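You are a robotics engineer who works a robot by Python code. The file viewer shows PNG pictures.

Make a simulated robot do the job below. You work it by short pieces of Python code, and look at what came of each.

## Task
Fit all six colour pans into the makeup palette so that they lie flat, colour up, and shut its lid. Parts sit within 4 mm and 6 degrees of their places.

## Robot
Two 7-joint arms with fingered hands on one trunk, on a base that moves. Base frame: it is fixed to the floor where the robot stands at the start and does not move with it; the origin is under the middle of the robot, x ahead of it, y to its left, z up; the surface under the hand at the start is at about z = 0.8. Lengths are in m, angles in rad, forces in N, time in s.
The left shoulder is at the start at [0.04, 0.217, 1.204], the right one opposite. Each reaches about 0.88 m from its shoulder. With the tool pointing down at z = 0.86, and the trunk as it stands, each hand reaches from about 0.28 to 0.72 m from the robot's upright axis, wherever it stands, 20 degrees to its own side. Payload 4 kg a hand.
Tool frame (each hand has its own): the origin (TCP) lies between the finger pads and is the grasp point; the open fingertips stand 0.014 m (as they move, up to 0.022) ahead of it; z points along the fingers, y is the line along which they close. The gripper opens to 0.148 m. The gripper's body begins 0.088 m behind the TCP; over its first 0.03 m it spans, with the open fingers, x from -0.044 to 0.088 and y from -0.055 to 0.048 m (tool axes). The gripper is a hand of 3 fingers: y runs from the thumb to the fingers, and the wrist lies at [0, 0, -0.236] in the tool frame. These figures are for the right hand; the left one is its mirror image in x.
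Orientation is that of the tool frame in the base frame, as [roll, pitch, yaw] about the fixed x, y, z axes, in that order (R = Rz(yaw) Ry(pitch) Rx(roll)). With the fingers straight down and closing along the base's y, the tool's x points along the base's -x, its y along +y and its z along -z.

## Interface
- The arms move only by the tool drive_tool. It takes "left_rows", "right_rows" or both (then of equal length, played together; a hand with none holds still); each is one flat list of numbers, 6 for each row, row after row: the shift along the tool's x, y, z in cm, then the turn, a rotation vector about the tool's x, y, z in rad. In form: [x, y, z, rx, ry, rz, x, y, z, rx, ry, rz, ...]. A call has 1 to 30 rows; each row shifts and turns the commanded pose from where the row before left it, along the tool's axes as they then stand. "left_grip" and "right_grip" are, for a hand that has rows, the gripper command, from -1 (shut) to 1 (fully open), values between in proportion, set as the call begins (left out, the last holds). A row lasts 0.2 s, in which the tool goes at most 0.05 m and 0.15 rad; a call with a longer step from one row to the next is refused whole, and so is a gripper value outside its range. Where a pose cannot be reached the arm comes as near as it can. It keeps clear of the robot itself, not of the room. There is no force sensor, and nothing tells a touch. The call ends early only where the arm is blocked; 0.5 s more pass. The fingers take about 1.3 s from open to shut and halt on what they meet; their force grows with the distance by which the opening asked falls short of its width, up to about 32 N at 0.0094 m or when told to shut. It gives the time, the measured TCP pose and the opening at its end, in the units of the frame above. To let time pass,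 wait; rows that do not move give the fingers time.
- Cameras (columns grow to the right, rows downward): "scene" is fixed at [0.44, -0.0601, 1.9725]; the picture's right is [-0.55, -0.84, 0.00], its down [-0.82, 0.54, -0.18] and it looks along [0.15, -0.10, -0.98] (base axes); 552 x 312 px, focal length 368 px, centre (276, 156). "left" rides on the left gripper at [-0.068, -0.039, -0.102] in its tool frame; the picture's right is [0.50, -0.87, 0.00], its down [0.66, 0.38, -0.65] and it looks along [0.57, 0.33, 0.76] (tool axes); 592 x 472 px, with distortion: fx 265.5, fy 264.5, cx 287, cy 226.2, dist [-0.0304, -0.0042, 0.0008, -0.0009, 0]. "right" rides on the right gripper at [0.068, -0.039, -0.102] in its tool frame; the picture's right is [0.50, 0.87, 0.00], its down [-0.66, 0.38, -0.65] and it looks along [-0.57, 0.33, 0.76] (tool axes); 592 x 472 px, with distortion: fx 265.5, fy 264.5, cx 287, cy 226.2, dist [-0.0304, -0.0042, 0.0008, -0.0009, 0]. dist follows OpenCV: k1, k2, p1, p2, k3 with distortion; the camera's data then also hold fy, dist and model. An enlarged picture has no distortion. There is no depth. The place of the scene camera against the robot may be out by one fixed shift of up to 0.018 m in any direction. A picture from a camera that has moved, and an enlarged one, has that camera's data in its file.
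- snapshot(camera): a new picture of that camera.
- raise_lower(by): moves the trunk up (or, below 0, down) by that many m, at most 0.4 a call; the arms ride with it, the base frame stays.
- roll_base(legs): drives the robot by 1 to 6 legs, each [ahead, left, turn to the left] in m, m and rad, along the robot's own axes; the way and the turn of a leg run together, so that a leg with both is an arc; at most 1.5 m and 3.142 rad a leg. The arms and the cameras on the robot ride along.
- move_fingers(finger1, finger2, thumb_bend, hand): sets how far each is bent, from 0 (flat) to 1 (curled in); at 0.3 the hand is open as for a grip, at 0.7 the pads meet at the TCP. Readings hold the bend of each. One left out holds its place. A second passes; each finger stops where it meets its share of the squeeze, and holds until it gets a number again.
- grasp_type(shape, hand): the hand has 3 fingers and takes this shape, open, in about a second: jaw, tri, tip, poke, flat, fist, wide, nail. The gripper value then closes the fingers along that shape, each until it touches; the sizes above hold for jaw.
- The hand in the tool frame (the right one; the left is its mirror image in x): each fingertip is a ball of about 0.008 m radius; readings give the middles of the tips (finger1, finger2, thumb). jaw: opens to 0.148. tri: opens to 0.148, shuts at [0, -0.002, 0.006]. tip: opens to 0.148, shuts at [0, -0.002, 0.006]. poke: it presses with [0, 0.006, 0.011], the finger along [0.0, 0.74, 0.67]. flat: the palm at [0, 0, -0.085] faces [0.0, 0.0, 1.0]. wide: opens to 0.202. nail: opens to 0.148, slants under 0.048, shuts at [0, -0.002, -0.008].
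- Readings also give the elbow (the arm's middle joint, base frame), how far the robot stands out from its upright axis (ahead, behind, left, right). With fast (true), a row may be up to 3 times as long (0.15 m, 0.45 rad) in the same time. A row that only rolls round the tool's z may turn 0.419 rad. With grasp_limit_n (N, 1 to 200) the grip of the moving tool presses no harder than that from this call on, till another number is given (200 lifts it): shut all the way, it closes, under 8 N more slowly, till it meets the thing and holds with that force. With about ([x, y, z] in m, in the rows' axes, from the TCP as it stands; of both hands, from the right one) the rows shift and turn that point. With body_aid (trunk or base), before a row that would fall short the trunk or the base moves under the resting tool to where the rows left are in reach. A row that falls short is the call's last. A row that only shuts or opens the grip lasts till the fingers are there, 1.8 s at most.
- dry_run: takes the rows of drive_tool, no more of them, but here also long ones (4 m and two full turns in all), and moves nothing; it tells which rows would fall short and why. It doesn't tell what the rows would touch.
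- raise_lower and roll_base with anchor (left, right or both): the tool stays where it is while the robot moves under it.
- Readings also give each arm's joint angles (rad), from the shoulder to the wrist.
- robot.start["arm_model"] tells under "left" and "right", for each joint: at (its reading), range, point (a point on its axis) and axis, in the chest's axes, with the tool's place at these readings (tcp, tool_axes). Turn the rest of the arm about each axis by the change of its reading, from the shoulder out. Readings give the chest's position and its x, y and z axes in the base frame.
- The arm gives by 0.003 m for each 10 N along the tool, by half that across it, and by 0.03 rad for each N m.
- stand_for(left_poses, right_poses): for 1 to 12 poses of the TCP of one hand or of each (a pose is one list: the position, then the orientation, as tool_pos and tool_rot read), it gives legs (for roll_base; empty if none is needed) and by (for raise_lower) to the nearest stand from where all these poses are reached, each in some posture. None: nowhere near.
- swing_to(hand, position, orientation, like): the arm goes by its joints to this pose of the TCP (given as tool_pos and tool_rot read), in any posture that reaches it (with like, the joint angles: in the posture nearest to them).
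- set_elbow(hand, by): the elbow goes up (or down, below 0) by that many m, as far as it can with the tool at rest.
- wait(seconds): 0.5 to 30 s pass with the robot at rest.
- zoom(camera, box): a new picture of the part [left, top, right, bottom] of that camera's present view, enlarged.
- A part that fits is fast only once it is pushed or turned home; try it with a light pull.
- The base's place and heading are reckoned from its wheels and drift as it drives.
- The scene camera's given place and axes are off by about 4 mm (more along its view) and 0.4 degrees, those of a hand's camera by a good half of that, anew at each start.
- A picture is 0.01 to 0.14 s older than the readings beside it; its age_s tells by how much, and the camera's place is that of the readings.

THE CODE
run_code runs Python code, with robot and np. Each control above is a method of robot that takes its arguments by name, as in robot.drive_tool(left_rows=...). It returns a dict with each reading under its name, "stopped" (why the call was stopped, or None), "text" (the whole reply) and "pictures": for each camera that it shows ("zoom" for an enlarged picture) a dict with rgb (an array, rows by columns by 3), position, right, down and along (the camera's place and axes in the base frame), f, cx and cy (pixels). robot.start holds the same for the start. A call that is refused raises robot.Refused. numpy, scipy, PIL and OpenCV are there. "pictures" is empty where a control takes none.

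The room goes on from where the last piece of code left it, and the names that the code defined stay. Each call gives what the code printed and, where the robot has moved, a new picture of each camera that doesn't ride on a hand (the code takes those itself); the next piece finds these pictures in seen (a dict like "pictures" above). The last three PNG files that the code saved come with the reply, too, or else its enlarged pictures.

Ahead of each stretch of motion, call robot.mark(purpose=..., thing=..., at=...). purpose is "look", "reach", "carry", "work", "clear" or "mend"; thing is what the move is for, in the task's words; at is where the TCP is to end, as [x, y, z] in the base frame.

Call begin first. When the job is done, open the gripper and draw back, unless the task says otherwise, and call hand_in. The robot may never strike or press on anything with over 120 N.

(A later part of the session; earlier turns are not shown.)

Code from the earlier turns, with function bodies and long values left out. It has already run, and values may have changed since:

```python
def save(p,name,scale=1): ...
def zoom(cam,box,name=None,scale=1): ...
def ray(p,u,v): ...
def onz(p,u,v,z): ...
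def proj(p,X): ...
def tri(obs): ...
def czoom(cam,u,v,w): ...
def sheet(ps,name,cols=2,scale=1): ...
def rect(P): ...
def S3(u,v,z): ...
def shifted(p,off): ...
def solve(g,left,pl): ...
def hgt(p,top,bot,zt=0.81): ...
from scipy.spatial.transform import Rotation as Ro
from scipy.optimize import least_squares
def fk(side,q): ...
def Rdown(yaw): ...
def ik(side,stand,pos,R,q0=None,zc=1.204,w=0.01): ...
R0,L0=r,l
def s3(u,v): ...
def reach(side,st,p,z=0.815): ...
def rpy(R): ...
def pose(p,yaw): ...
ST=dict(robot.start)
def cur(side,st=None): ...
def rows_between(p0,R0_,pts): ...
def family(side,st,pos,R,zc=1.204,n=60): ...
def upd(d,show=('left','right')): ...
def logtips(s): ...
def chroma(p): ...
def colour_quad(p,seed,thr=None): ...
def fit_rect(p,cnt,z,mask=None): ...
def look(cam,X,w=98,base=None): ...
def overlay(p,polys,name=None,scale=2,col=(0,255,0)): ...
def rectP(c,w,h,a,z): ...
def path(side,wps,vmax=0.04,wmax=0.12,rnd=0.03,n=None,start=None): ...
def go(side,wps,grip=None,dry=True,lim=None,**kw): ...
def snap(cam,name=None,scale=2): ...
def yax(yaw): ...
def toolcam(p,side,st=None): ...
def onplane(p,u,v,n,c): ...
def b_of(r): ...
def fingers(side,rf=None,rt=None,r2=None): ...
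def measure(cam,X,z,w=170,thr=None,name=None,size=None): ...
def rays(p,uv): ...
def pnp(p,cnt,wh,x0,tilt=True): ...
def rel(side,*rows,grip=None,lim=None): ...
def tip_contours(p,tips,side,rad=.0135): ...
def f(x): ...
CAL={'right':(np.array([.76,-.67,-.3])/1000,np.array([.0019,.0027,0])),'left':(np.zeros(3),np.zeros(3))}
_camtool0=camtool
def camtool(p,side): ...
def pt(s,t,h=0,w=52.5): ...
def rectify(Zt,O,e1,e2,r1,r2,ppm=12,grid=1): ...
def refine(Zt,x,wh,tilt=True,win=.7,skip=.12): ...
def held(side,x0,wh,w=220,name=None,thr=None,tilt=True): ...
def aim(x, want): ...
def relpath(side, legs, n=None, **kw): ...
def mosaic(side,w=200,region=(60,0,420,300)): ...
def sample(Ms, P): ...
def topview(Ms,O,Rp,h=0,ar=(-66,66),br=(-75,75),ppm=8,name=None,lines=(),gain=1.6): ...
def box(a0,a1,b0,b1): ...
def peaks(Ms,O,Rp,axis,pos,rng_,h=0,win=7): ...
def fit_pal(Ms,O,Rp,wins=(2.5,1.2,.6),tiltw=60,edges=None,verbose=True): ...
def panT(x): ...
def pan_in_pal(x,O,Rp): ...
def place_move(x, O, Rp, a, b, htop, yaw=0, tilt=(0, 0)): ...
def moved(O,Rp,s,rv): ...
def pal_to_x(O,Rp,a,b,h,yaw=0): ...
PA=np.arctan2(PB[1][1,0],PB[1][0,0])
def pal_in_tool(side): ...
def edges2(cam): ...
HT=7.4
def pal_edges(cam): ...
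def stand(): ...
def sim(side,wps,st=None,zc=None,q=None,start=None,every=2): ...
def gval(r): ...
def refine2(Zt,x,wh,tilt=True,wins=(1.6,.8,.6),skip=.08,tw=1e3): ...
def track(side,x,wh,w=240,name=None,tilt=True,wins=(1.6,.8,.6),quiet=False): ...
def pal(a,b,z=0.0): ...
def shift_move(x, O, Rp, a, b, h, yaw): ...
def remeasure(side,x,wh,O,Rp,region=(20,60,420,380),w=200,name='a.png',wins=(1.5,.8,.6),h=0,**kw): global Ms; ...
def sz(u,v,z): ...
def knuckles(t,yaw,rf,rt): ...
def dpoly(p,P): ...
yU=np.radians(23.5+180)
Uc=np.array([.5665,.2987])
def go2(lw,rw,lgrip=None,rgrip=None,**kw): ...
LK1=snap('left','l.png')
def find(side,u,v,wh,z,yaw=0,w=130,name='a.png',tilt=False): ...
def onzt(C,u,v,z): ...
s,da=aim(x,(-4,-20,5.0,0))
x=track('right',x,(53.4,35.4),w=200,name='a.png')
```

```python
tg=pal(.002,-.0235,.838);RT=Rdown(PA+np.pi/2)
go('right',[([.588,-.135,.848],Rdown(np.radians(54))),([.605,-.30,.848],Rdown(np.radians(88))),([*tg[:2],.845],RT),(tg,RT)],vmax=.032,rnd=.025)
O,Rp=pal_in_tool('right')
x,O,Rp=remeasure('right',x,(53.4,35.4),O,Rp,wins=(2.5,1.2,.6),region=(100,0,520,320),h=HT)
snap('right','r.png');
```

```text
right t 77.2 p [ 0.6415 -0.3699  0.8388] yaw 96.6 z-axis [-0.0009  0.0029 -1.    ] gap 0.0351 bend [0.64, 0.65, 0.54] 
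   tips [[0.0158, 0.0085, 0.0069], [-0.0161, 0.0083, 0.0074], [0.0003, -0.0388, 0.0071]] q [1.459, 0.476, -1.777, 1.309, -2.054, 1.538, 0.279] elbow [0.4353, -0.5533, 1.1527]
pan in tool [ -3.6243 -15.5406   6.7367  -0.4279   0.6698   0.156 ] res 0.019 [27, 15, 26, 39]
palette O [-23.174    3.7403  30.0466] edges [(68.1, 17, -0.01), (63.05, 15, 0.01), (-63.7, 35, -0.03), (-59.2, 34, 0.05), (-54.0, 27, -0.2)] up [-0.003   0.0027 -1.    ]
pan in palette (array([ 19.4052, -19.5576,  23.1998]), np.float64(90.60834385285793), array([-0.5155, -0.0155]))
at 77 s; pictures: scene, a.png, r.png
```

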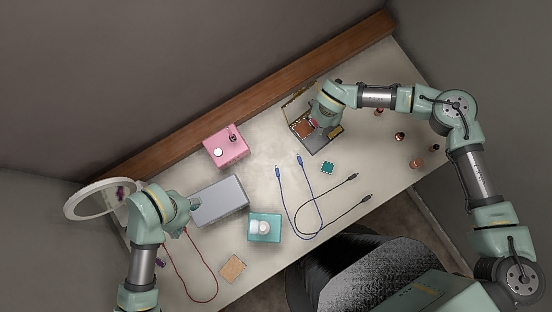

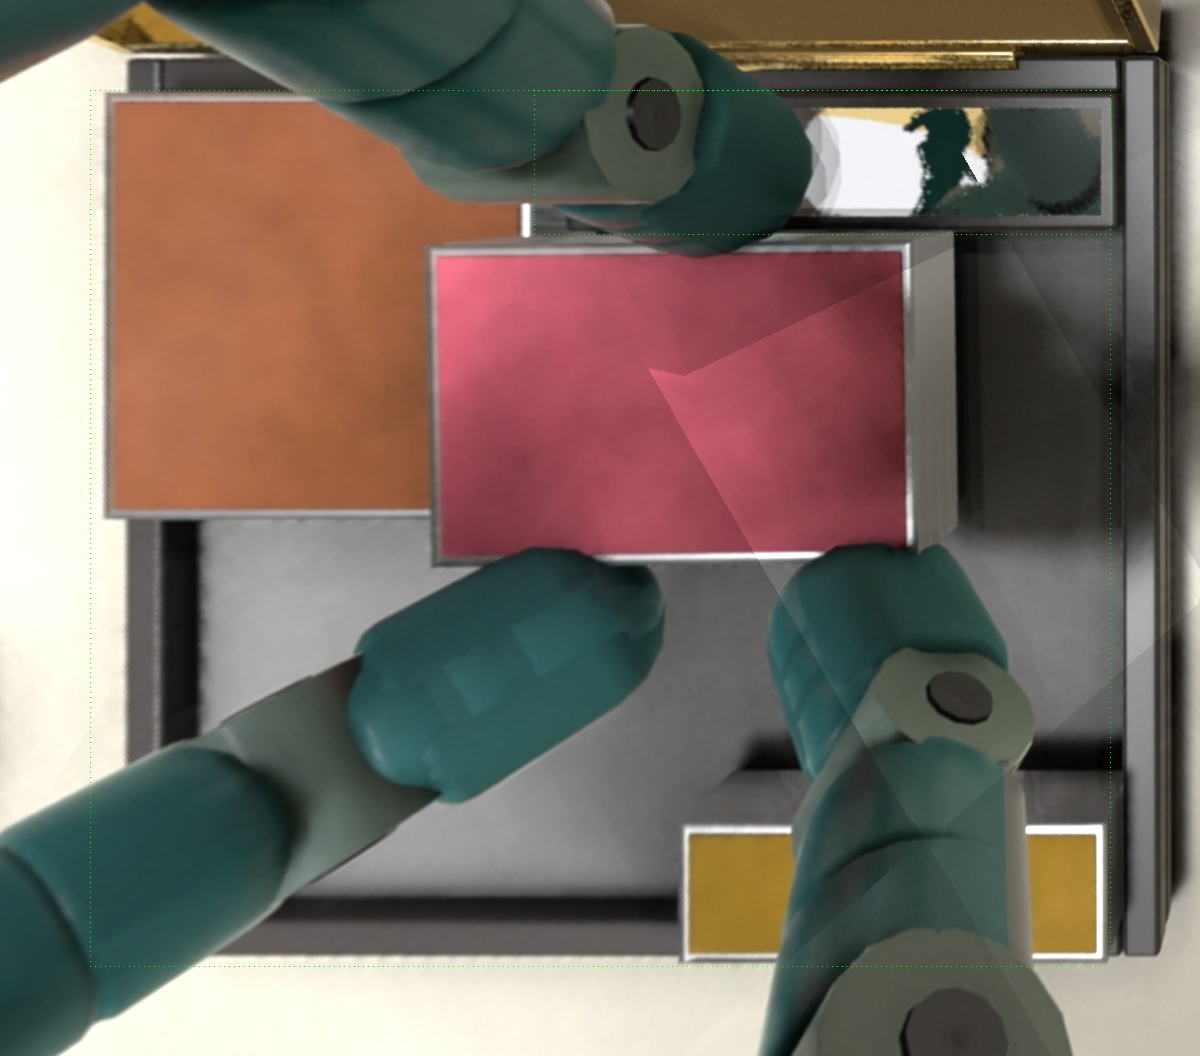

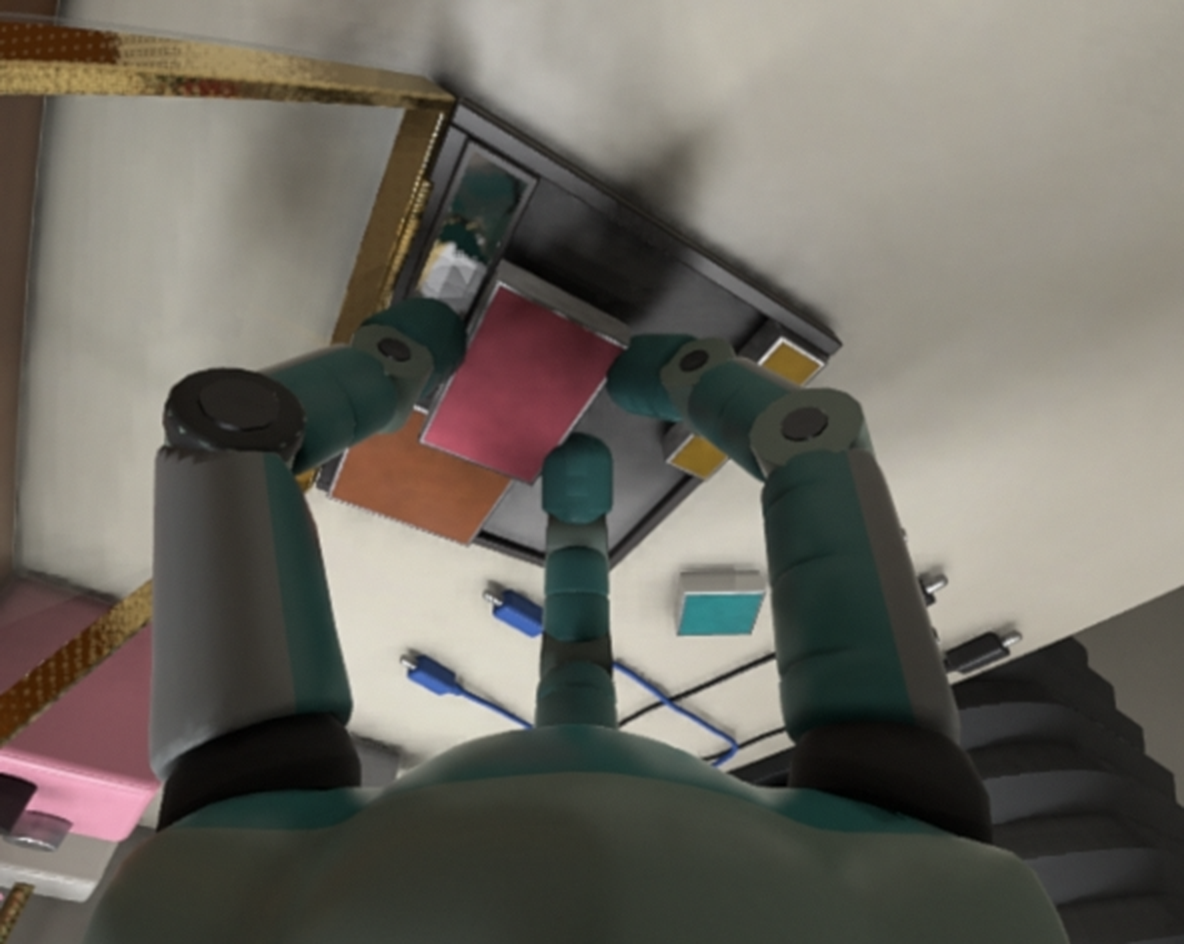

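```python
s,rv=place_move(x,O,Rp,17.5,-19.3,10.8,90,(0,-4));print(s,rv)
s1,rv1=place_move(x,O,Rp,17.5,-19.5,20,90,(0,-4))
robot.mark(purpose='carry',thing='pink colour pan',at=[.640,-.370,.825])
relpath('right',[(s1,rv1),(s,rv)],vmax=.004,wmax=.04,rnd=.002)
O,Rp=moved(O,Rp,s,rv)
x,O,Rp=remeasure('right',x,(53.4,35.4),O,Rp,region=(100,0,520,320),h=HT)
```

```text
[-0.3915  2.2888 13.3642] [3.4862 0.0008 0.5982]
right t 78.6 p [ 0.6393 -0.3716  0.8249] yaw 95.9 z-axis [ 0.0631  0.0076 -0.998 ] gap 0.0351 bend [0.64, 0.65, 0.54] 
   tips [[0.0158, 0.0085, 0.0069], [-0.0161, 0.0083, 0.0074], [0.0003, -0.0388, 0.0071]] q [1.429, 0.51, -1.77, 1.388, -2.124, 1.468, 0.384] elbow [0.4285, -0.5648, 1.144]
pan in tool [ -3.5829 -15.5404   6.7272  -0.4686   0.6828   0.1649] res 0.019 [27, 9, 26, 37]
palette O [-23.3863   2.5846  16.5277] edges [(68.1, 17, 0.04), (63.05, 15, -0.0), (-63.7, 36, -0.0), (-59.2, 33, 0.05), (-54.0, 28, -0.17)] up [-0.0009 -0.0591 -0.9983]
pan in palette (array([ 17.4032, -19.9106,  10.8369]), np.float64(90.14821159757007), array([-4.0671,  0.1363]))
at 79 s; pictures: scene, a.png
```

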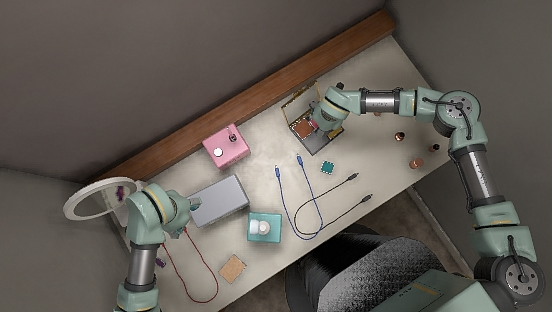

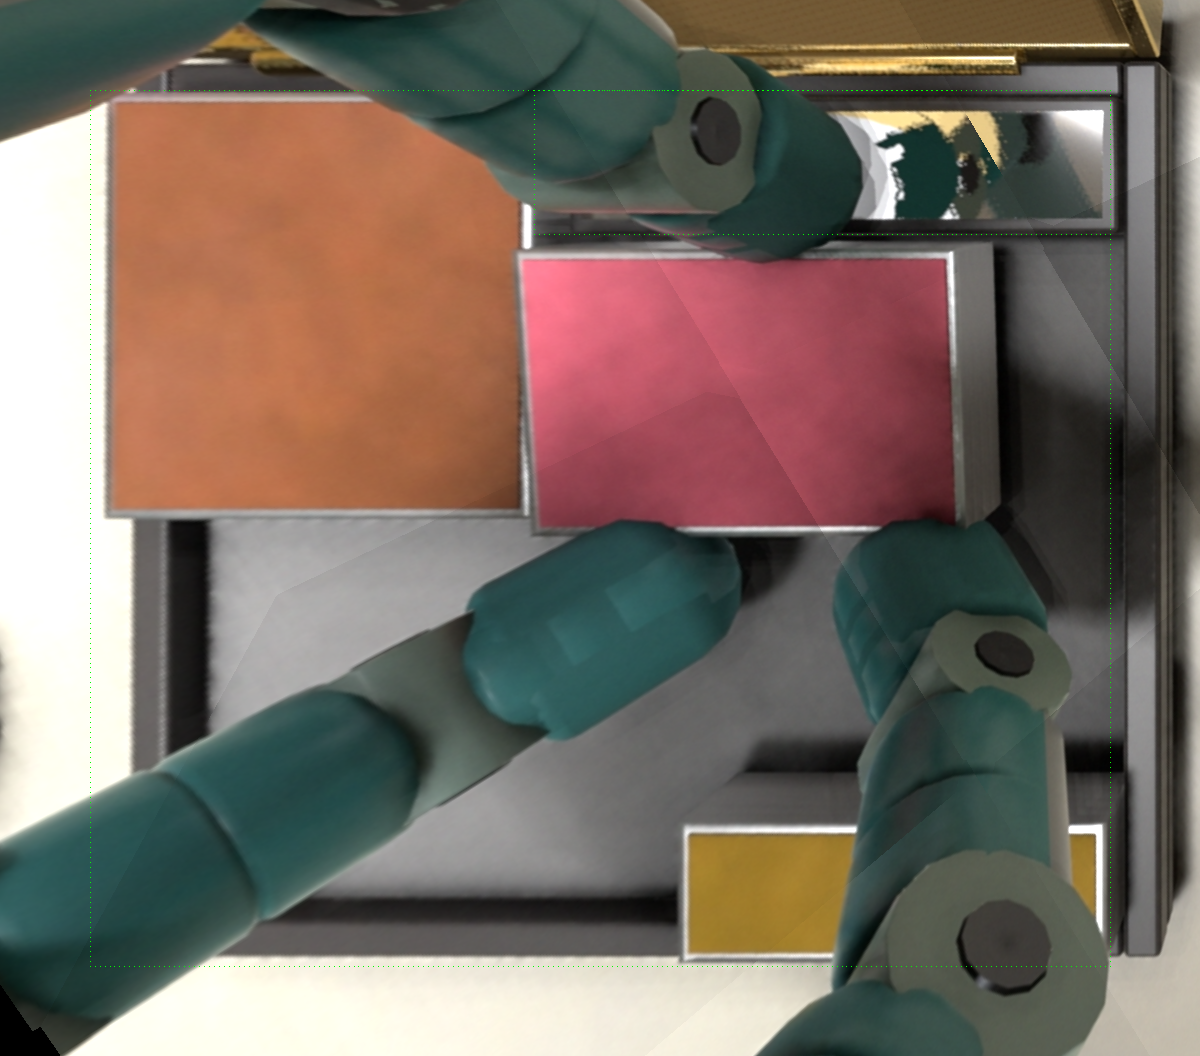

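```python
dv=Rp@[.3,3.7,0]
rel('right',tuple(dv/2),tuple(dv/2),(0,0,0),(0,0,0))
x,O,Rp=remeasure('right',x,(53.4,35.4),O-dv*.9,Rp,region=(100,0,520,320),h=HT)
```

```text
right t 80.0 p [ 0.6394 -0.3673  0.8263] yaw 95.9 z-axis [ 0.0625  0.0034 -0.998 ] gap 0.0351 bend [0.64, 0.65, 0.54] 
   tips [[0.0158, 0.0085, 0.0069], [-0.014, 0.0089, 0.0065], [0.0003, -0.0388, 0.0071]] q [1.429, 0.503, -1.77, 1.391, -2.128, 1.471, 0.394] elbow [0.4303, -0.5613, 1.1453]
pan in tool [ -3.1995 -15.5401   6.7431  -0.4618   0.7016   0.3785] res 0.018 [27, 9, 25, 36]
palette O [-19.817    2.1395  16.6867] edges [(68.1, 17, -0.0), (63.05, 14, -0.0), (-63.7, 37, 0.0), (-59.2, 36, 0.04), (-54.0, 25, -0.16)] up [-0.0005 -0.0597 -0.9982]
pan in palette (array([ 16.9422, -16.7366,  10.9742]), np.float64(90.08119711185759), array([-4.1196,  0.3799]))
at 80 s; pictures: scene, a.png
```

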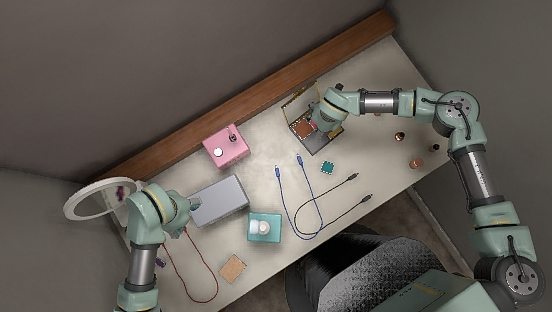

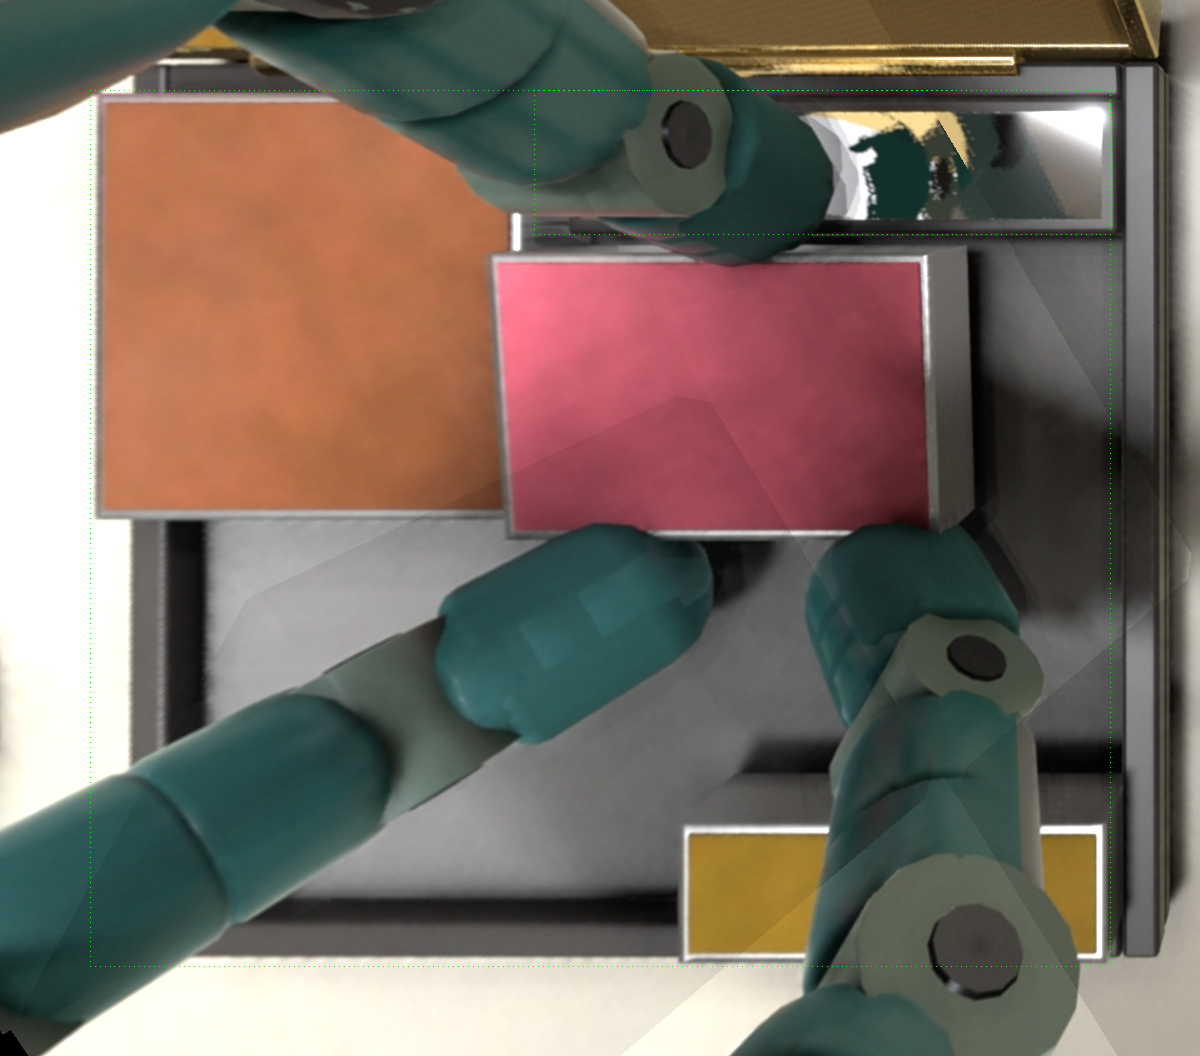

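```python
dv=Rp@[0,-.3,-1.5]
rel('right',tuple(dv),(0,0,0),(0,0,0))
x,O,Rp=remeasure('right',x,(53.4,35.4),O-dv*.8,Rp,region=(100,0,520,320),name=None)
robot.mark(purpose='clear',thing='pink colour pan',at=[.639,-.368,.825])
fingers('right',rf=.0195,rt=.044)
xk,O,Rp=remeasure('right',pal_to_x(O,Rp,18,-16.8,HT,90),(53.4,35.4),O,Rp,region=(100,0,520,320),h=HT)
```

```text
right t 80.6 p [ 0.6396 -0.3679  0.8248] yaw 95.9 z-axis [ 0.0645  0.0036 -0.9979] gap 0.0352 bend [0.64, 0.65, 0.54] 
   tips [[0.0158, 0.0085, 0.0069], [-0.014, 0.0089, 0.0065], [0.0003, -0.0388, 0.0071]] q [1.428, 0.501, -1.77, 1.389, -2.129, 1.468, 0.394] elbow [0.4304, -0.5581, 1.1426]
pan in tool [ -2.9371 -15.3973   6.6126  -0.5664   0.9161  -0.0324] res 0.019 [27, 12, 25, 37]
palette O [-19.5827   2.4389  16.0117] edges [(68.1, 17, -0.0), (63.05, 14, -0.0), (-63.7, 37, 0.0), (-59.2, 36, 0.04), (-54.0, 29, -0.11)] up [ 0.0002 -0.061  -0.9981]
pan in palette (array([ 17.1022, -16.7742,  10.4734]), np.float64(90.13239287877485), array([-4.4106,  0.0125]))
right t 82.0 p [ 0.6397 -0.3662  0.8231] yaw 96.0 z-axis [ 0.0623  0.0056 -0.998 ] gap 0.0442 bend [0.63, 0.63, 0.5] 
   tips [[0.0182, 0.0105, 0.0056], [-0.017, 0.0111, 0.0074], [-0.0002, -0.0455, 0.006]] q [1.426, 0.499, -1.77, 1.388, -2.128, 1.468, 0.393] elbow [0.4333, -0.5589, 1.1417]
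pan in tool [ -1.6865 -16.9258   8.7721  -0.2551  -3.6436   0.186 ] res 0.019 [27, 2, 42, 42]
palette O [-18.4162   2.3347  15.0828] edges [(68.1, 16, 0.0), (63.05, 14, -0.0), (-63.7, 38, -0.01), (-59.2, 37, 0.05), (-54.0, 27, -0.15)] up [-0.001  -0.0614 -0.9981]
pan in palette (array([ 18.7373, -16.848 ,   7.4654]), np.float64(89.90490768562138), array([0.1228, 0.129 ]))
at 82 s; pictures: scene, a.png
```

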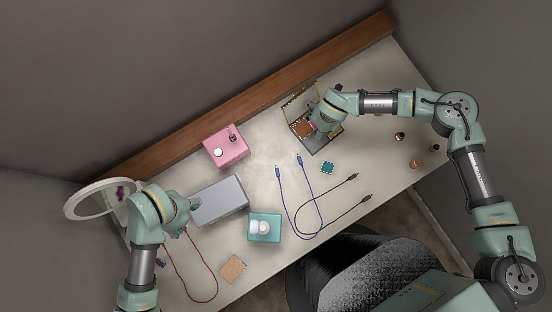

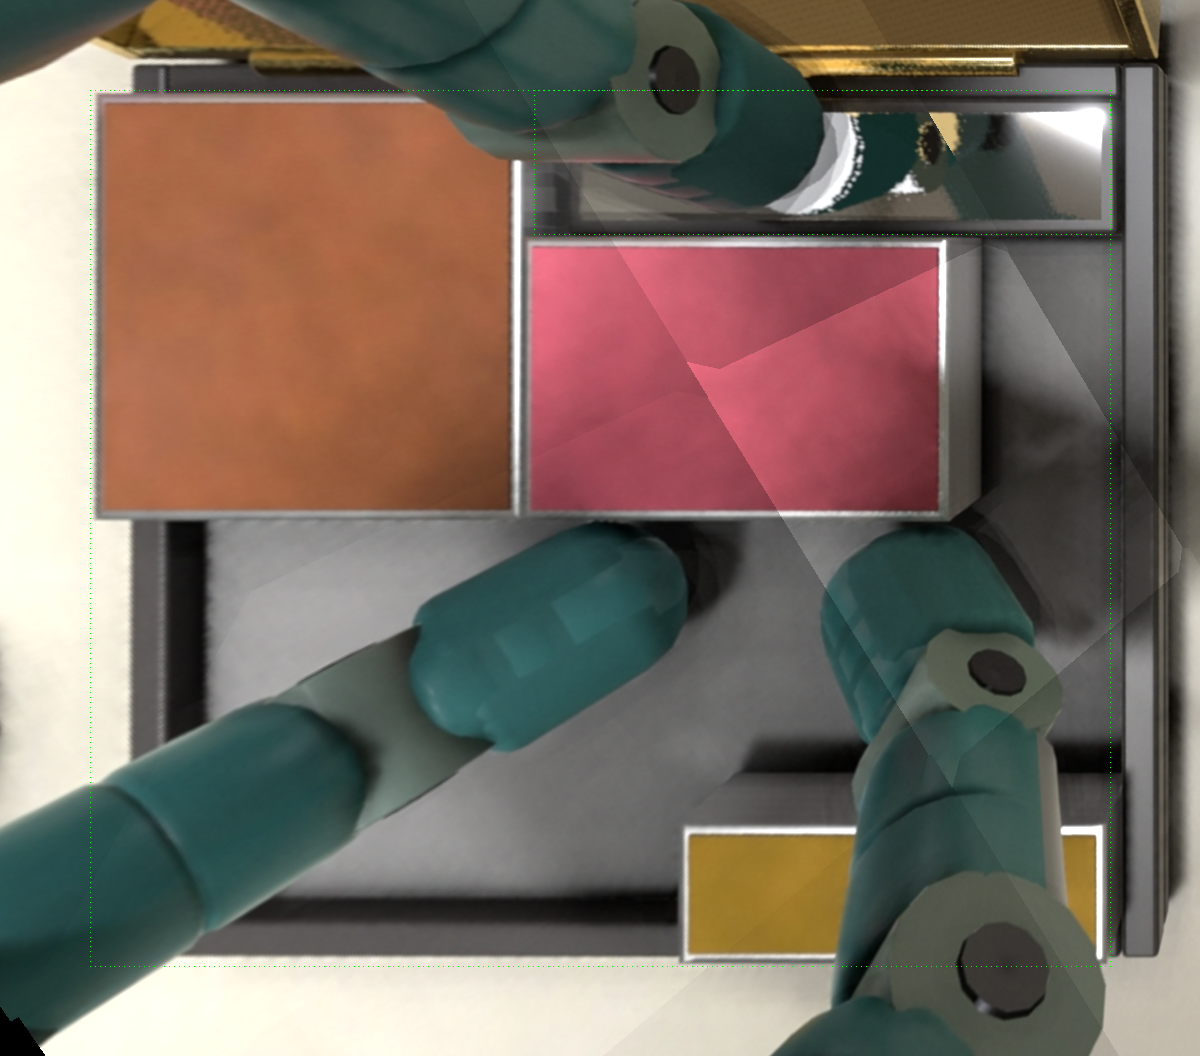

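```python
p,R=cur('right')
park=np.array([.665,-.575,.90])
rw=[(p+[-.004,0,.04],R),([.64,-.46,.895],Rdown(np.radians(96))),(park,Rdown(np.radians(90)))]
q=sim('right',rw,every=3)
st0=np.array(stand());stL=np.array([.045,-.30,-.13])
ql=np.array(ST['left_joint angles']);pl,Rl=cur('left')
for t in np.linspace(0,1,5):
    q,ep,er,P=ik('right',tuple(st0+(stL-st0)*t),park,Rdown(np.radians(90)),q,1.198)
    ql,epl,er,Pl=ik('left',tuple(st0+(stL-st0)*t),pl,Rl,ql,1.198);print(np.round(P[3],3),round(ep,4),np.round(Pl[3],3),np.round(ql,2))
print('to purple');ql=sim('left',[([.575,.27,.93],Rdown(yU)),([*Uc,.816],Rdown(yU))],st=tuple(stL),q=ql,every=3)
print('carry');tU=pal(0,-.053,.82)
ql=sim('left',[([.575,.27,.91],Rdown(yU)),([.6,-.2,.92],Rdown(np.pi+.2)),([*tU[:2],.87],Rdown(np.pi+PA)),(tU,Rdown(np.pi+PA))],st=tuple(stL),q=ql,start=(np.r_[Uc,.816],Rdown(yU)),every=3)
```

```text
[ 0.638 -0.366  0.841] elbow [ 0.433 -0.558  1.152] [ 1.45  0.49 -1.77  1.38 -2.11  1.49  0.37] 0.0
[ 0.64  -0.45   0.891] elbow [ 0.412 -0.602  1.187] [ 1.55  0.63 -1.79  1.34 -2.01  1.6   0.12] 0.0
[ 0.661 -0.557  0.899] elbow [ 0.396 -0.626  1.19 ] [ 1.57  0.71 -1.81  1.09 -1.94  1.62 -0.14] 0.0
[ 0.665 -0.575  0.9  ] elbow [ 0.396 -0.627  1.19 ] [ 1.56  0.71 -1.81  1.03 -1.93  1.63 -0.19] 0.0
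[ 0.396 -0.626  1.19 ] 0.0 [0.378 0.267 1.208] [ 1.58  0.81 -1.37  1.51 -2.38  2.24  0.34]
[ 0.398 -0.636  1.189] 0.0 [0.368 0.252 1.209] [ 1.59  0.89 -1.38  1.49 -2.37  2.23  0.28]
[ 0.399 -0.643  1.188] 0.0 [0.359 0.235 1.211] [ 1.6   0.97 -1.39  1.47 -2.37  2.22  0.21]
[ 0.4   -0.648  1.186] 0.0 [0.35  0.216 1.212] [ 1.61  1.04 -1.41  1.43 -2.37  2.21  0.14]
[ 0.4   -0.649  1.183] 0.0 [0.343 0.195 1.213] [ 1.62  1.1  -1.42  1.38 -2.37  2.21  0.06]
to purple
[0.603 0.12  1.027] elbow [0.34  0.197 1.209] [ 1.61  1.11 -1.42  1.38 -2.37  2.21  0.11] 0.0
[0.597 0.156 1.004] elbow [0.326 0.208 1.195] [ 1.52  1.16 -1.35  1.34 -2.39  2.16  0.4 ] 0.0
[0.59  0.192 0.981] elbow [0.314 0.216 1.183] [ 1.43  1.2  -1.29  1.28 -2.39  2.1   0.68] 0.0
[0.583 0.228 0.957] elbow [0.304 0.221 1.172] [ 1.34  1.22 -1.23  1.19 -2.37  2.04  0.96] 0.0
[0.576 0.264 0.934] elbow [0.3   0.223 1.162] [ 1.26  1.23 -1.17  1.08 -2.36  1.97  1.23] 0.0
[0.568 0.294 0.835] elbow [0.305 0.212 1.12 ] [ 1.02  1.16 -1.1   0.88 -2.22  1.69  1.27] 0.0
[0.566 0.299 0.816] elbow [0.309 0.207 1.111] [ 0.99  1.14 -1.09  0.82 -2.2   1.64  1.25] 0.0
carry
[0.568 0.293 0.835] elbow [0.305 0.212 1.12 ] [ 1.02  1.16 -1.1   0.88 -2.22  1.69  1.28] 0.0
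[0.577 0.23  0.911] elbow [0.298 0.222 1.15 ] [ 1.17  1.23 -1.14  1.2  -2.34  1.92  1.42] 0.0
[0.583 0.112 0.913] elbow [0.32  0.206 1.139] [ 1.16  1.14 -1.13  1.5  -2.4   1.99  1.7 ] 0.0
[ 0.59  -0.006  0.916] elbow [0.369 0.162 1.125] [ 1.2   0.96 -1.16  1.64 -2.48  2.08  1.91] 0.0
[ 0.596 -0.125  0.918] elbow [0.422 0.09  1.116] [ 1.25  0.72 -1.21  1.64 -2.55  2.15  2.05] 0.0
[ 0.608 -0.241  0.91 ] elbow [ 0.459 -0.008  1.109] [ 1.28  0.43 -1.25  1.47 -2.6   2.15  2.11] 0.0
[ 0.631 -0.354  0.882] elbow [ 0.466 -0.13   1.104] [ 1.29  0.1  -1.28  1.06 -2.63  2.04  2.06] 0.0
[ 0.641 -0.401  0.82 ] elbow [ 0.443 -0.206  1.085] [ 1.23 -0.12 -1.25  0.67 -2.64  1.83  1.98] 0.0
at 82 s; pictures: none, as the robot has not moved
```

```python
robot.mark(purpose='clear',thing='pink colour pan',at=list(park))
go('right',rw,vmax=.035,rnd=.02)
robot.mark(purpose='reach',thing='purple colour pan',at=[.605,.114,1.03])
st0=np.array(stand());dl=Ro.from_euler('z',-(st0[2]+stL[2])/2).apply([*(stL-st0)[:2],0]);print(dl)
upd(robot.roll_base(legs=[[float(dl[0]),float(dl[1]),float(stL[2]-st0[2])]],anchor='both'))
print(stand(),ST['stands out'],ST['chest position'])
```

```text
right t 84.4 p [ 0.6638 -0.5761  0.9   ] yaw 90.1 z-axis [ 0.0016  0.008  -1.    ] gap 0.0436 bend [0.63, 0.63, 0.5] 
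   tips [[0.0182, 0.0105, 0.0056], [-0.0184, 0.0112, 0.0071], [-0.0002, -0.0455, 0.006]] q [1.578, 0.738, -1.812, 1.072, -1.932, 1.621, -0.173] elbow [0.3907, -0.6346, 1.1907]
[-0.0098 -0.1093  0.    ]
left t 87.7 p [0.6071 0.1114 1.0306] yaw 114.6 z-axis [ 0.0025  0.0055 -1.    ] gap 0.0409 bend [0.59, 0.59, 0.59] 
   tips [[-0.024, 0.0137, 0.007], [0.0237, 0.015, 0.0055], [0.0003, -0.0279, 0.0061]] q [1.646, 1.117, -1.44, 1.415, -2.358, 2.208, 0.08] elbow [0.342, 0.198, 1.2148]
right t 87.7 p [ 0.6648 -0.5784  0.8988] yaw 89.9 z-axis [ 0.0016  0.002  -1.    ] gap 0.0436 bend [0.63, 0.63, 0.5] 
   tips [[0.0182, 0.0105, 0.0056], [-0.0184, 0.0112, 0.0071], [-0.0002, -0.0455, 0.006]] q [1.557, 0.342, -1.796, 0.894, -1.93, 1.648, -0.084] elbow [0.3958, -0.6584, 1.1861]
(0.0487, -0.3026, -0.131) [0.729, 0.276, 0.598, 0.384] [0.0524, -0.3007, 1.1955]
at 88 s; pictures: scene
```

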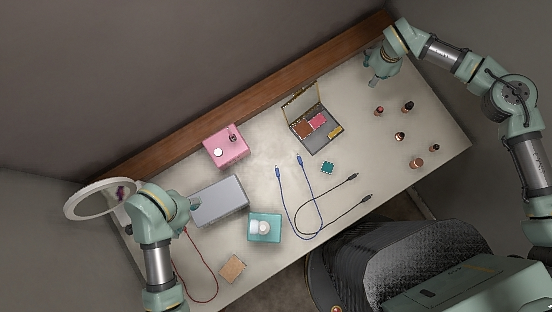

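```python
obs=tip_contours(L0,np.array([[-.071,.041,.006],[.071,.041,.006],[0,-.082,.006]]),'left')+tip_contours(LK1,np.array([[-.0245,.0142,.006],[.0245,.0142,.006],[0,-.0283,.006]]),'left')
print([len(o[1]) for o in obs])
def f(x):
    o=np.array([-.068,-.039,-.102])+x[:3]/1000;Rr=Ro.from_rotvec(x[4:7]/100)
    r_=[(np.linalg.norm(np.cross(t-o,Rr.apply(D)),axis=1)*1000-x[3])*np.sqrt(10/max(len(D),1)) for t,D,uv in obs if len(D)>5]
    return np.r_[np.concatenate(r_),x[4:7]*2]
sl=least_squares(f,[0,0,0,9,0,0,0]);print(sl.x,np.std(sl.fun))
CAL['left']=(sl.x[:3]/1000,sl.x[4:7]/100)
print(_camtool0(LK1,'left')['right'],toolcam(LK1,'left',None)['right'],_camtool0(LK1,'left')['down'],toolcam(LK1,'left',None)['down'])
c,wh,a,Z,cnt=measure('scene',[.4,.123],.812,w=92)
robot.mark(purpose='reach',thing='purple colour pan',at=[.569,.285,.88])
go('left',[([.585,.22,.97],Rdown(np.radians(175))),([.57,.28,.915],Rdown(yU)),([.569,.283,.88],Rdown(yU))],vmax=.035,wmax=.135,rnd=.025)
print(ST['stands out'])
LU=snap('left','l.png')
```

```text
[187, 85, 191, 156, 123, 156]
[ 1.344   0.4746  2.2102  8.2137  0.2724 -0.4804  0.1123] 0.13406366529965827
[ 0.5   -0.866  0.   ] [ 0.4964 -0.8681  0.0015] [ 0.6544  0.3778 -0.6549] [ 0.6559  0.3739 -0.6557]
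centre [0.4005 0.125 ] size [49.9879 68.0125] angle 15.40 res 0.09
left t 91.1 p [0.5676 0.2829 0.8809] yaw -156.5 z-axis [ 0.0012 -0.0001 -1.    ] gap 0.0409 bend [0.59, 0.59, 0.59] 
   tips [[-0.024, 0.0137, 0.007], [0.0237, 0.015, 0.0055], [0.0003, -0.0279, 0.0061]] q [1.077, 1.237, -1.117, 1.033, -2.248, 1.775, 1.328] elbow [0.2923, 0.2275, 1.1495]
[0.729, 0.276, 0.712, 0.382]
at 91 s; pictures: scene, l.png
```

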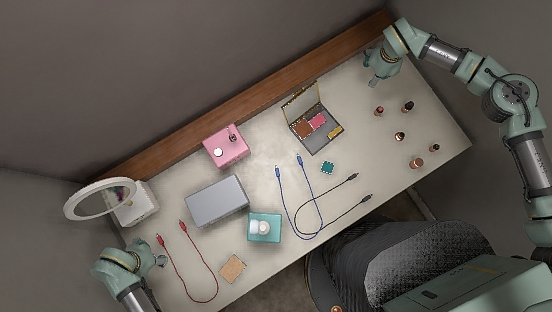

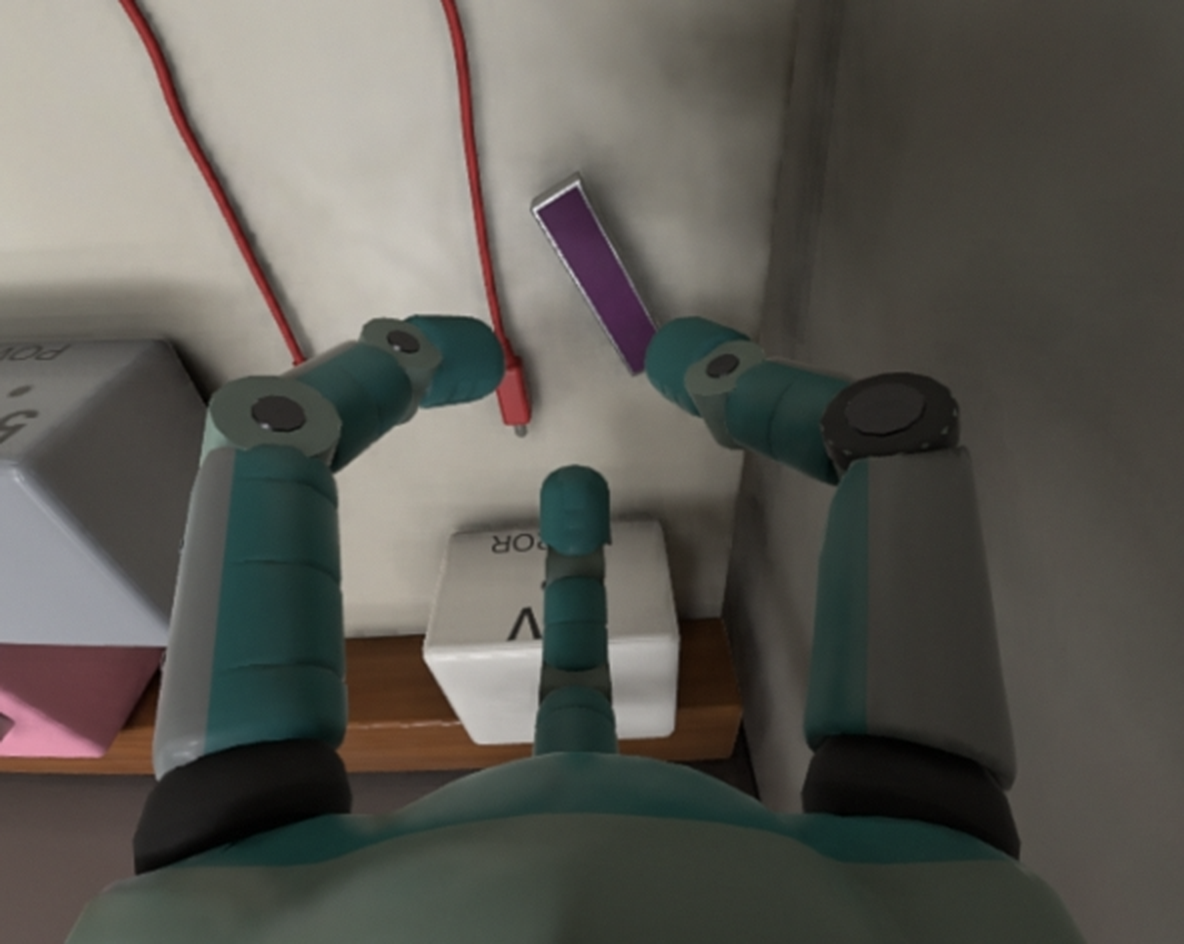

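```python
x=find('left',296,136,(71.4,17.4),72,w=150)
t,R=cur('left');print('base',t+R@x[:3]/1000)
C=camtool(LU,'left');zt=(x[2]+11)/1000
for nm,(u,v) in dict(edge1=(793,50),edge2=(762,320),edge3=(722,615),wall1=(835,100),wall2=(805,300)).items():
    X=onzt(C,u/2,v/2,zt);print(nm,t+R@X)
c,Rr=panT(x)
for (u,v) in [(470,150),(478,220),(490,290),(503,345),(512,370),(520,430)]:
    X=onzt(C,u/2,v/2,zt-.002)*1000;print('cable in pan frame',(Rr.T@(X-c))[:2])
```

```text
pan in tool [  4.4583 -10.9689  73.7351  -0.2718   0.0001   0.0002] res 0.019 [4, 14, 57, 50]
base [0.5674 0.2947 0.8072]
edge1 [0.5063 0.3521 0.7961]
edge2 [0.5905 0.3519 0.7962]
edge3 [0.7925 0.3502 0.7964]
wall1 [0.52   0.3662 0.7961]
wall2 [0.584  0.367  0.7962]
cable in pan frame [-57.8039  16.6864]
cable in pan frame [-39.7041  27.1621]
cable in pan frame [-17.8504  38.1792]
cable in pan frame [ 2.8424 47.0837]
cable in pan frame [13.9148 50.5159]
cable in pan frame [40.9402 64.9562]
at 91 s; pictures: a.png
```

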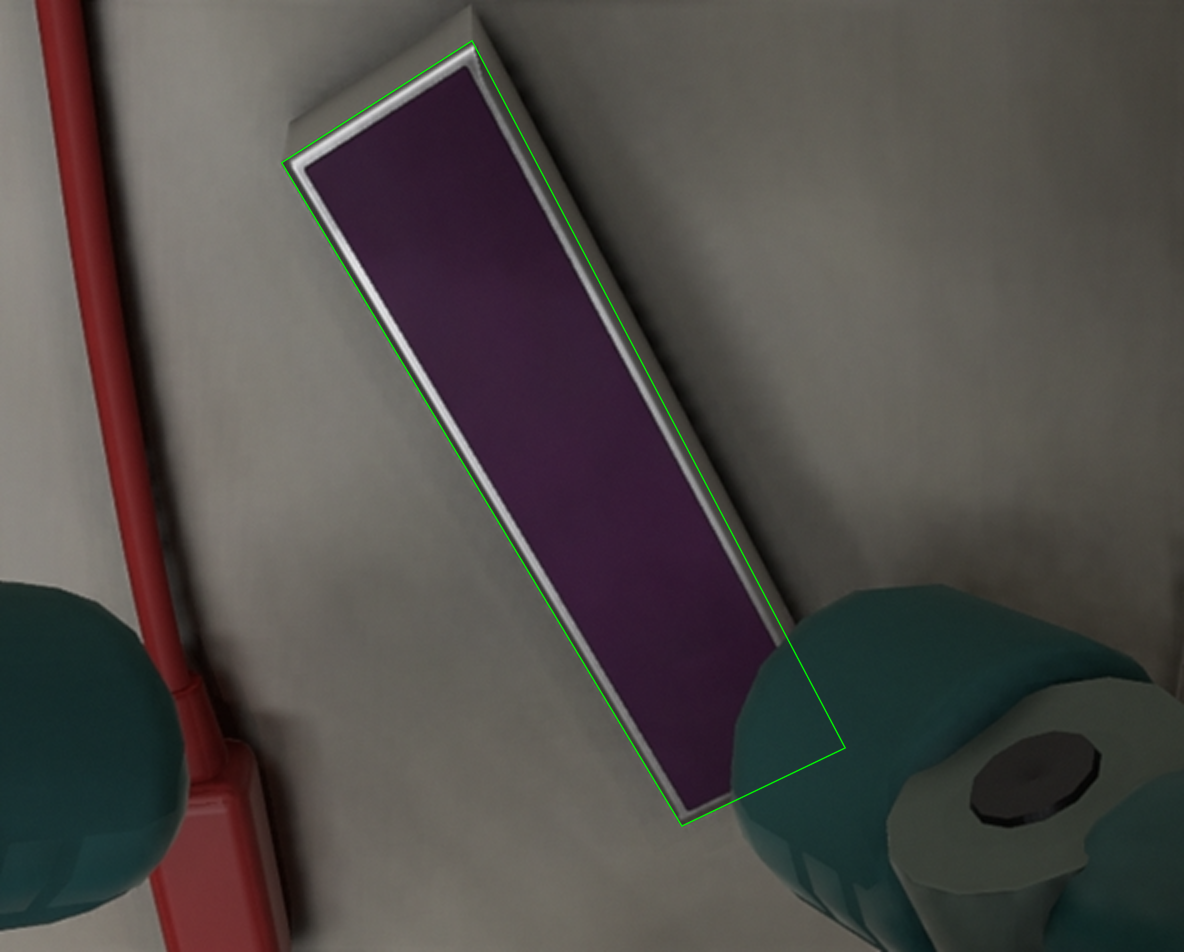

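```python
CAL['left']=(sl.x[:3]/1000+np.array([-2.5,-2.2,-3.2])/1000,sl.x[4:7]/100)
x=x+[-2.5,-2.2,-3.2,0,0,0]
fingers('left',rf=.0212,rt=.033)
s,da=aim(x,(11.5,-9,5.4,0));print(s,da)
robot.mark(purpose='reach',thing='purple colour pan',at=[.557,.283,.816])
relpath('left',[((s[0],s[1],s[2]-25),da),(s,da)],vmax=.02,rnd=.01,lim=6)
x=track('left',(11.5,-9,5.5,0),(71.4,17.4),w=220,name='a.png',tilt=False,wins=(3,1,.6))
```

```text
left t 91.9 p [0.5676 0.2827 0.8808] yaw -156.5 z-axis [-0.0007 -0.0009 -1.    ] gap 0.0347 bend [0.62, 0.62, 0.56] 
   tips [[-0.0205, 0.0102, 0.0066], [0.0202, 0.0107, 0.0059], [0.0, -0.0339, 0.0063]] q [1.079, 1.236, -1.119, 1.031, -2.248, 1.777, 1.326] elbow [0.2941, 0.2217, 1.1514]
[-9.4989 -4.1144 65.1351] -0.2718064943507886
left t 93.5 p [0.5584 0.2842 0.8149] yaw -156.5 z-axis [-0.0007 -0.0009 -1.    ] gap 0.0342 bend [0.62, 0.62, 0.56] 
   tips [[-0.0205, 0.0102, 0.0066], [0.0202, 0.0107, 0.0059], [0.0, -0.0339, 0.0063]] q [0.913, 1.199, -1.08, 0.988, -2.161, 1.592, 1.386] elbow [0.2885, 0.2197, 1.1185]
pan in tool [12.1616 -9.0877  4.4342 -0.2288  0.0002  0.0004] res 0.019 [14, 14, 57, 57]
at 93 s; pictures: scene, a.png
```

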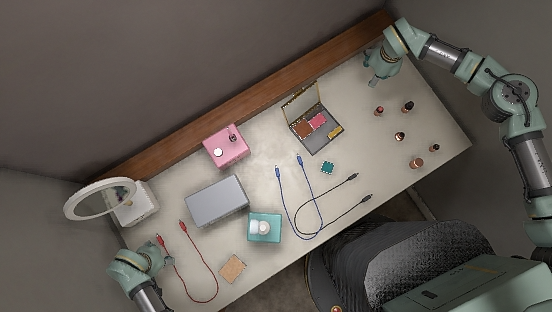

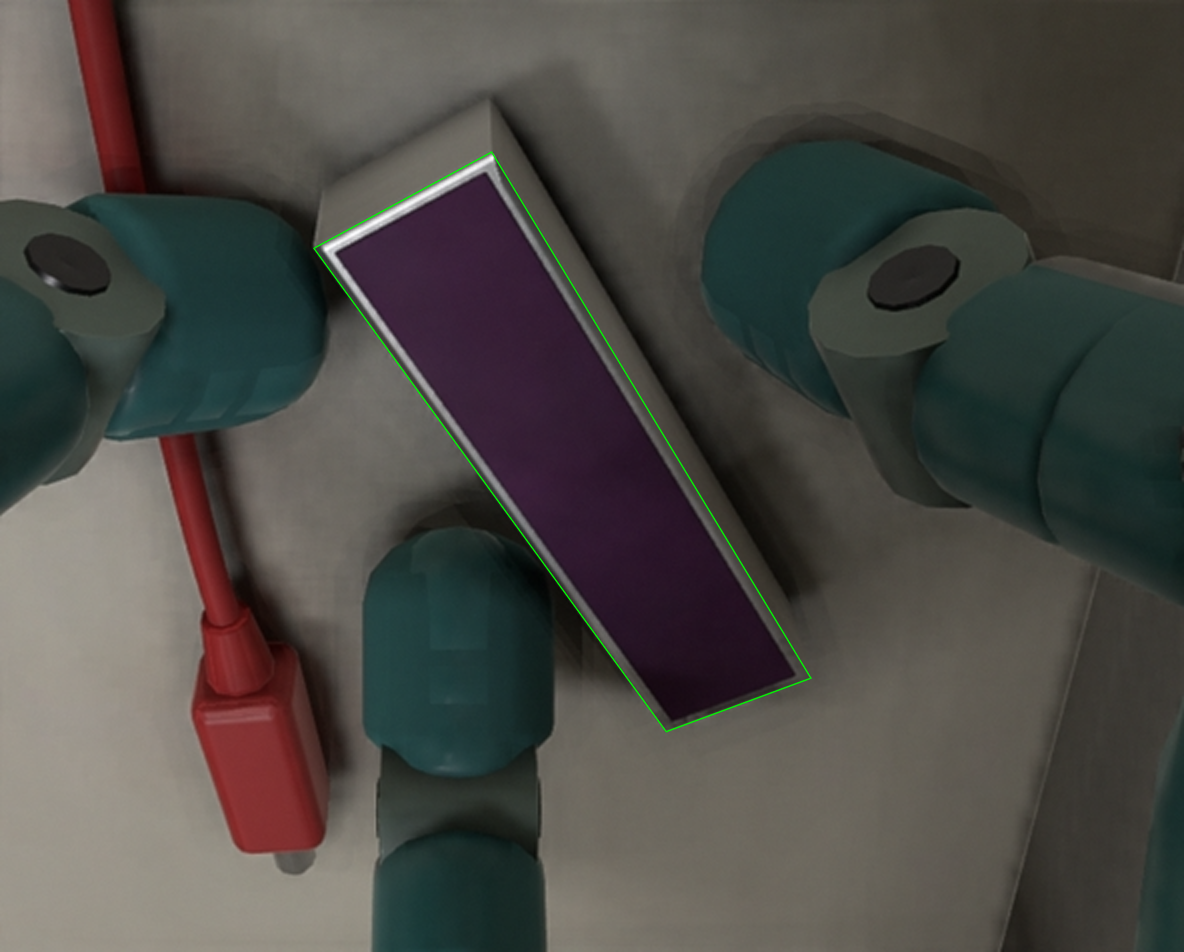

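```python
rel('left',(1.0,0,-1.0),(0,0,0),(0,0,0))
x=track('left',x+[-1,0,1,0,0,0],(71.4,17.4),w=220,tilt=False)
if x[2]>5.0:
    fingers('left',rf=.0195,rt=.0175)
    x=track('left',x+[0,4,0,0,0,0],(71.4,17.4),w=220,name='a.png',wins=(3,1,.6))
```

```text
left t 94.1 p [0.5581 0.2835 0.8169] yaw -156.5 z-axis [-0.0007 -0.0009 -1.    ] gap 0.0342 bend [0.62, 0.62, 0.56] 
   tips [[-0.0205, 0.0102, 0.0066], [0.0202, 0.0107, 0.0059], [0.0, -0.0339, 0.0063]] q [0.916, 1.197, -1.082, 0.984, -2.162, 1.595, 1.381] elbow [0.288, 0.2195, 1.122]
pan in tool [11.3279 -9.2913  5.3366 -0.3006  0.0002  0.0004] res 0.019 [14, 14, 57, 57]
left t 95.6 p [0.5581 0.2835 0.8169] yaw -156.5 z-axis [-0.0007 -0.0009 -1.    ] gap 0.0217 bend [0.63, 0.63, 0.63] 
   tips [[-0.0194, 0.0114, 0.0057], [0.0193, 0.0104, 0.0055], [0.0002, -0.0207, 0.0059]] q [0.916, 1.197, -1.082, 0.984, -2.162, 1.595, 1.381] elbow [0.288, 0.2195, 1.122]
pan in tool [11.3759 -5.822   5.4043 -0.2821  0.4322  0.0815] res 0.001 [14, 14, 51, 57]
at 96 s; pictures: scene, a.png
```

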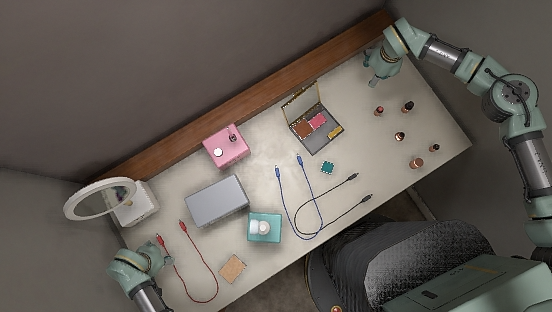

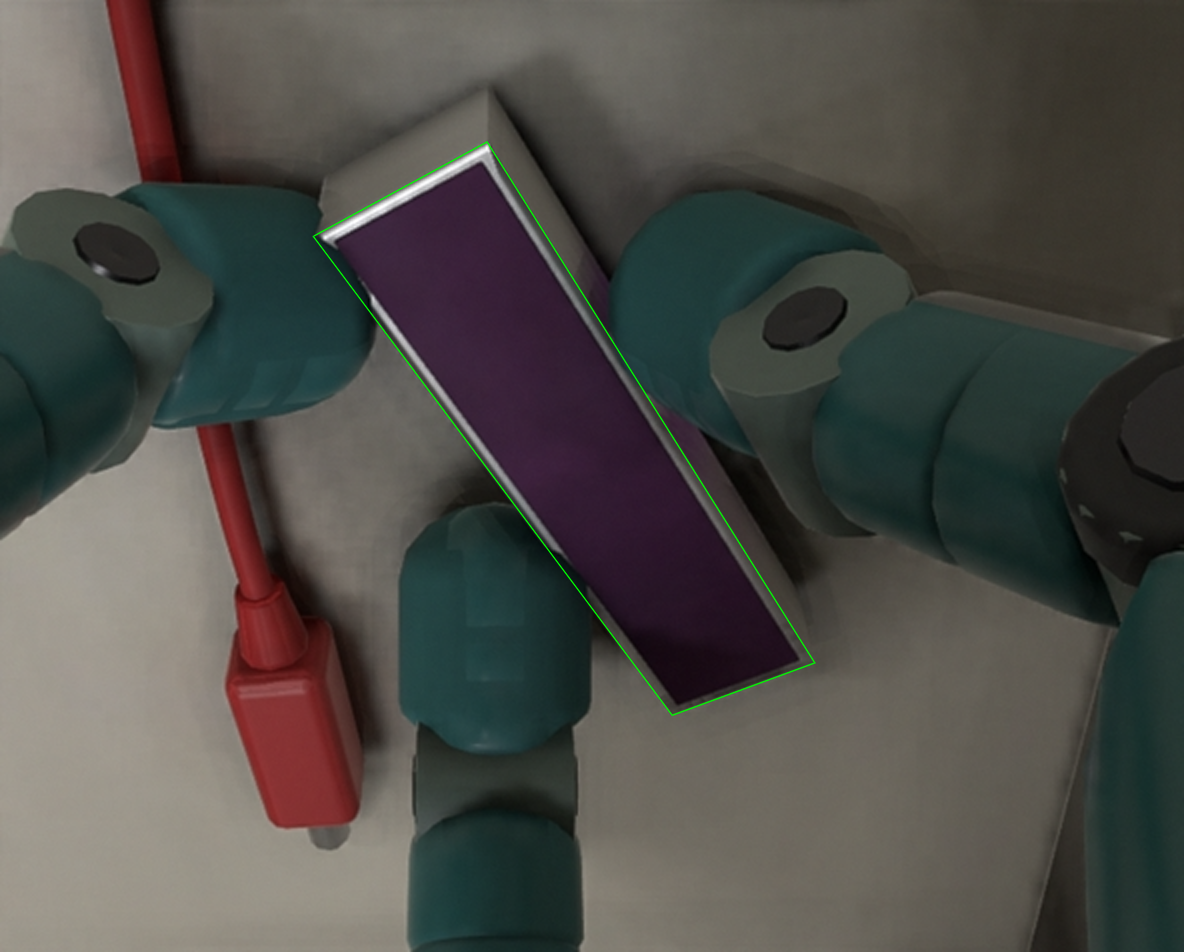

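```python
fingers('left',rt=.0155)
x=track('left',x,(71.4,17.4),w=220)
robot.mark(purpose='carry',thing='purple colour pan',at=[.632,-.40,.84])
rel('left',(0,0,-5),(0,1,-10))
x=track('left',x,(71.4,17.4),w=220,name='a.png')
```

```text
left t 96.5 p [0.5581 0.2836 0.8174] yaw -156.5 z-axis [-0.0007 -0.0009 -1.    ] gap 0.0196 bend [0.63, 0.63, 0.65] 
   tips [[-0.0187, 0.0108, 0.0064], [0.0172, 0.0116, 0.0067], [-0.0004, -0.0185, 0.0067]] q [0.918, 1.197, -1.082, 0.984, -2.162, 1.597, 1.381] elbow [0.288, 0.2195, 1.122]
pan in tool [11.3491 -4.3249  5.8681 -0.0555  0.8508  0.0988] res 0.018 [14, 14, 44, 49]
left t 97.7 p [0.5587 0.2844 0.8315] yaw -156.5 z-axis [-0.0007 -0.0009 -1.    ] gap 0.0196 bend [0.63, 0.63, 0.65] 
   tips [[-0.0187, 0.0108, 0.0064], [0.0172, 0.0116, 0.0067], [-0.0004, -0.0185, 0.0067]] q [0.946, 1.215, -1.089, 1.011, -2.178, 1.632, 1.381] elbow [0.2881, 0.2204, 1.1313]
pan in tool [11.3417 -4.2894  5.9431 -0.0376  1.0184  0.001 ] res 0.002 [14, 14, 43, 49]
at 98 s; pictures: scene, a.png
```

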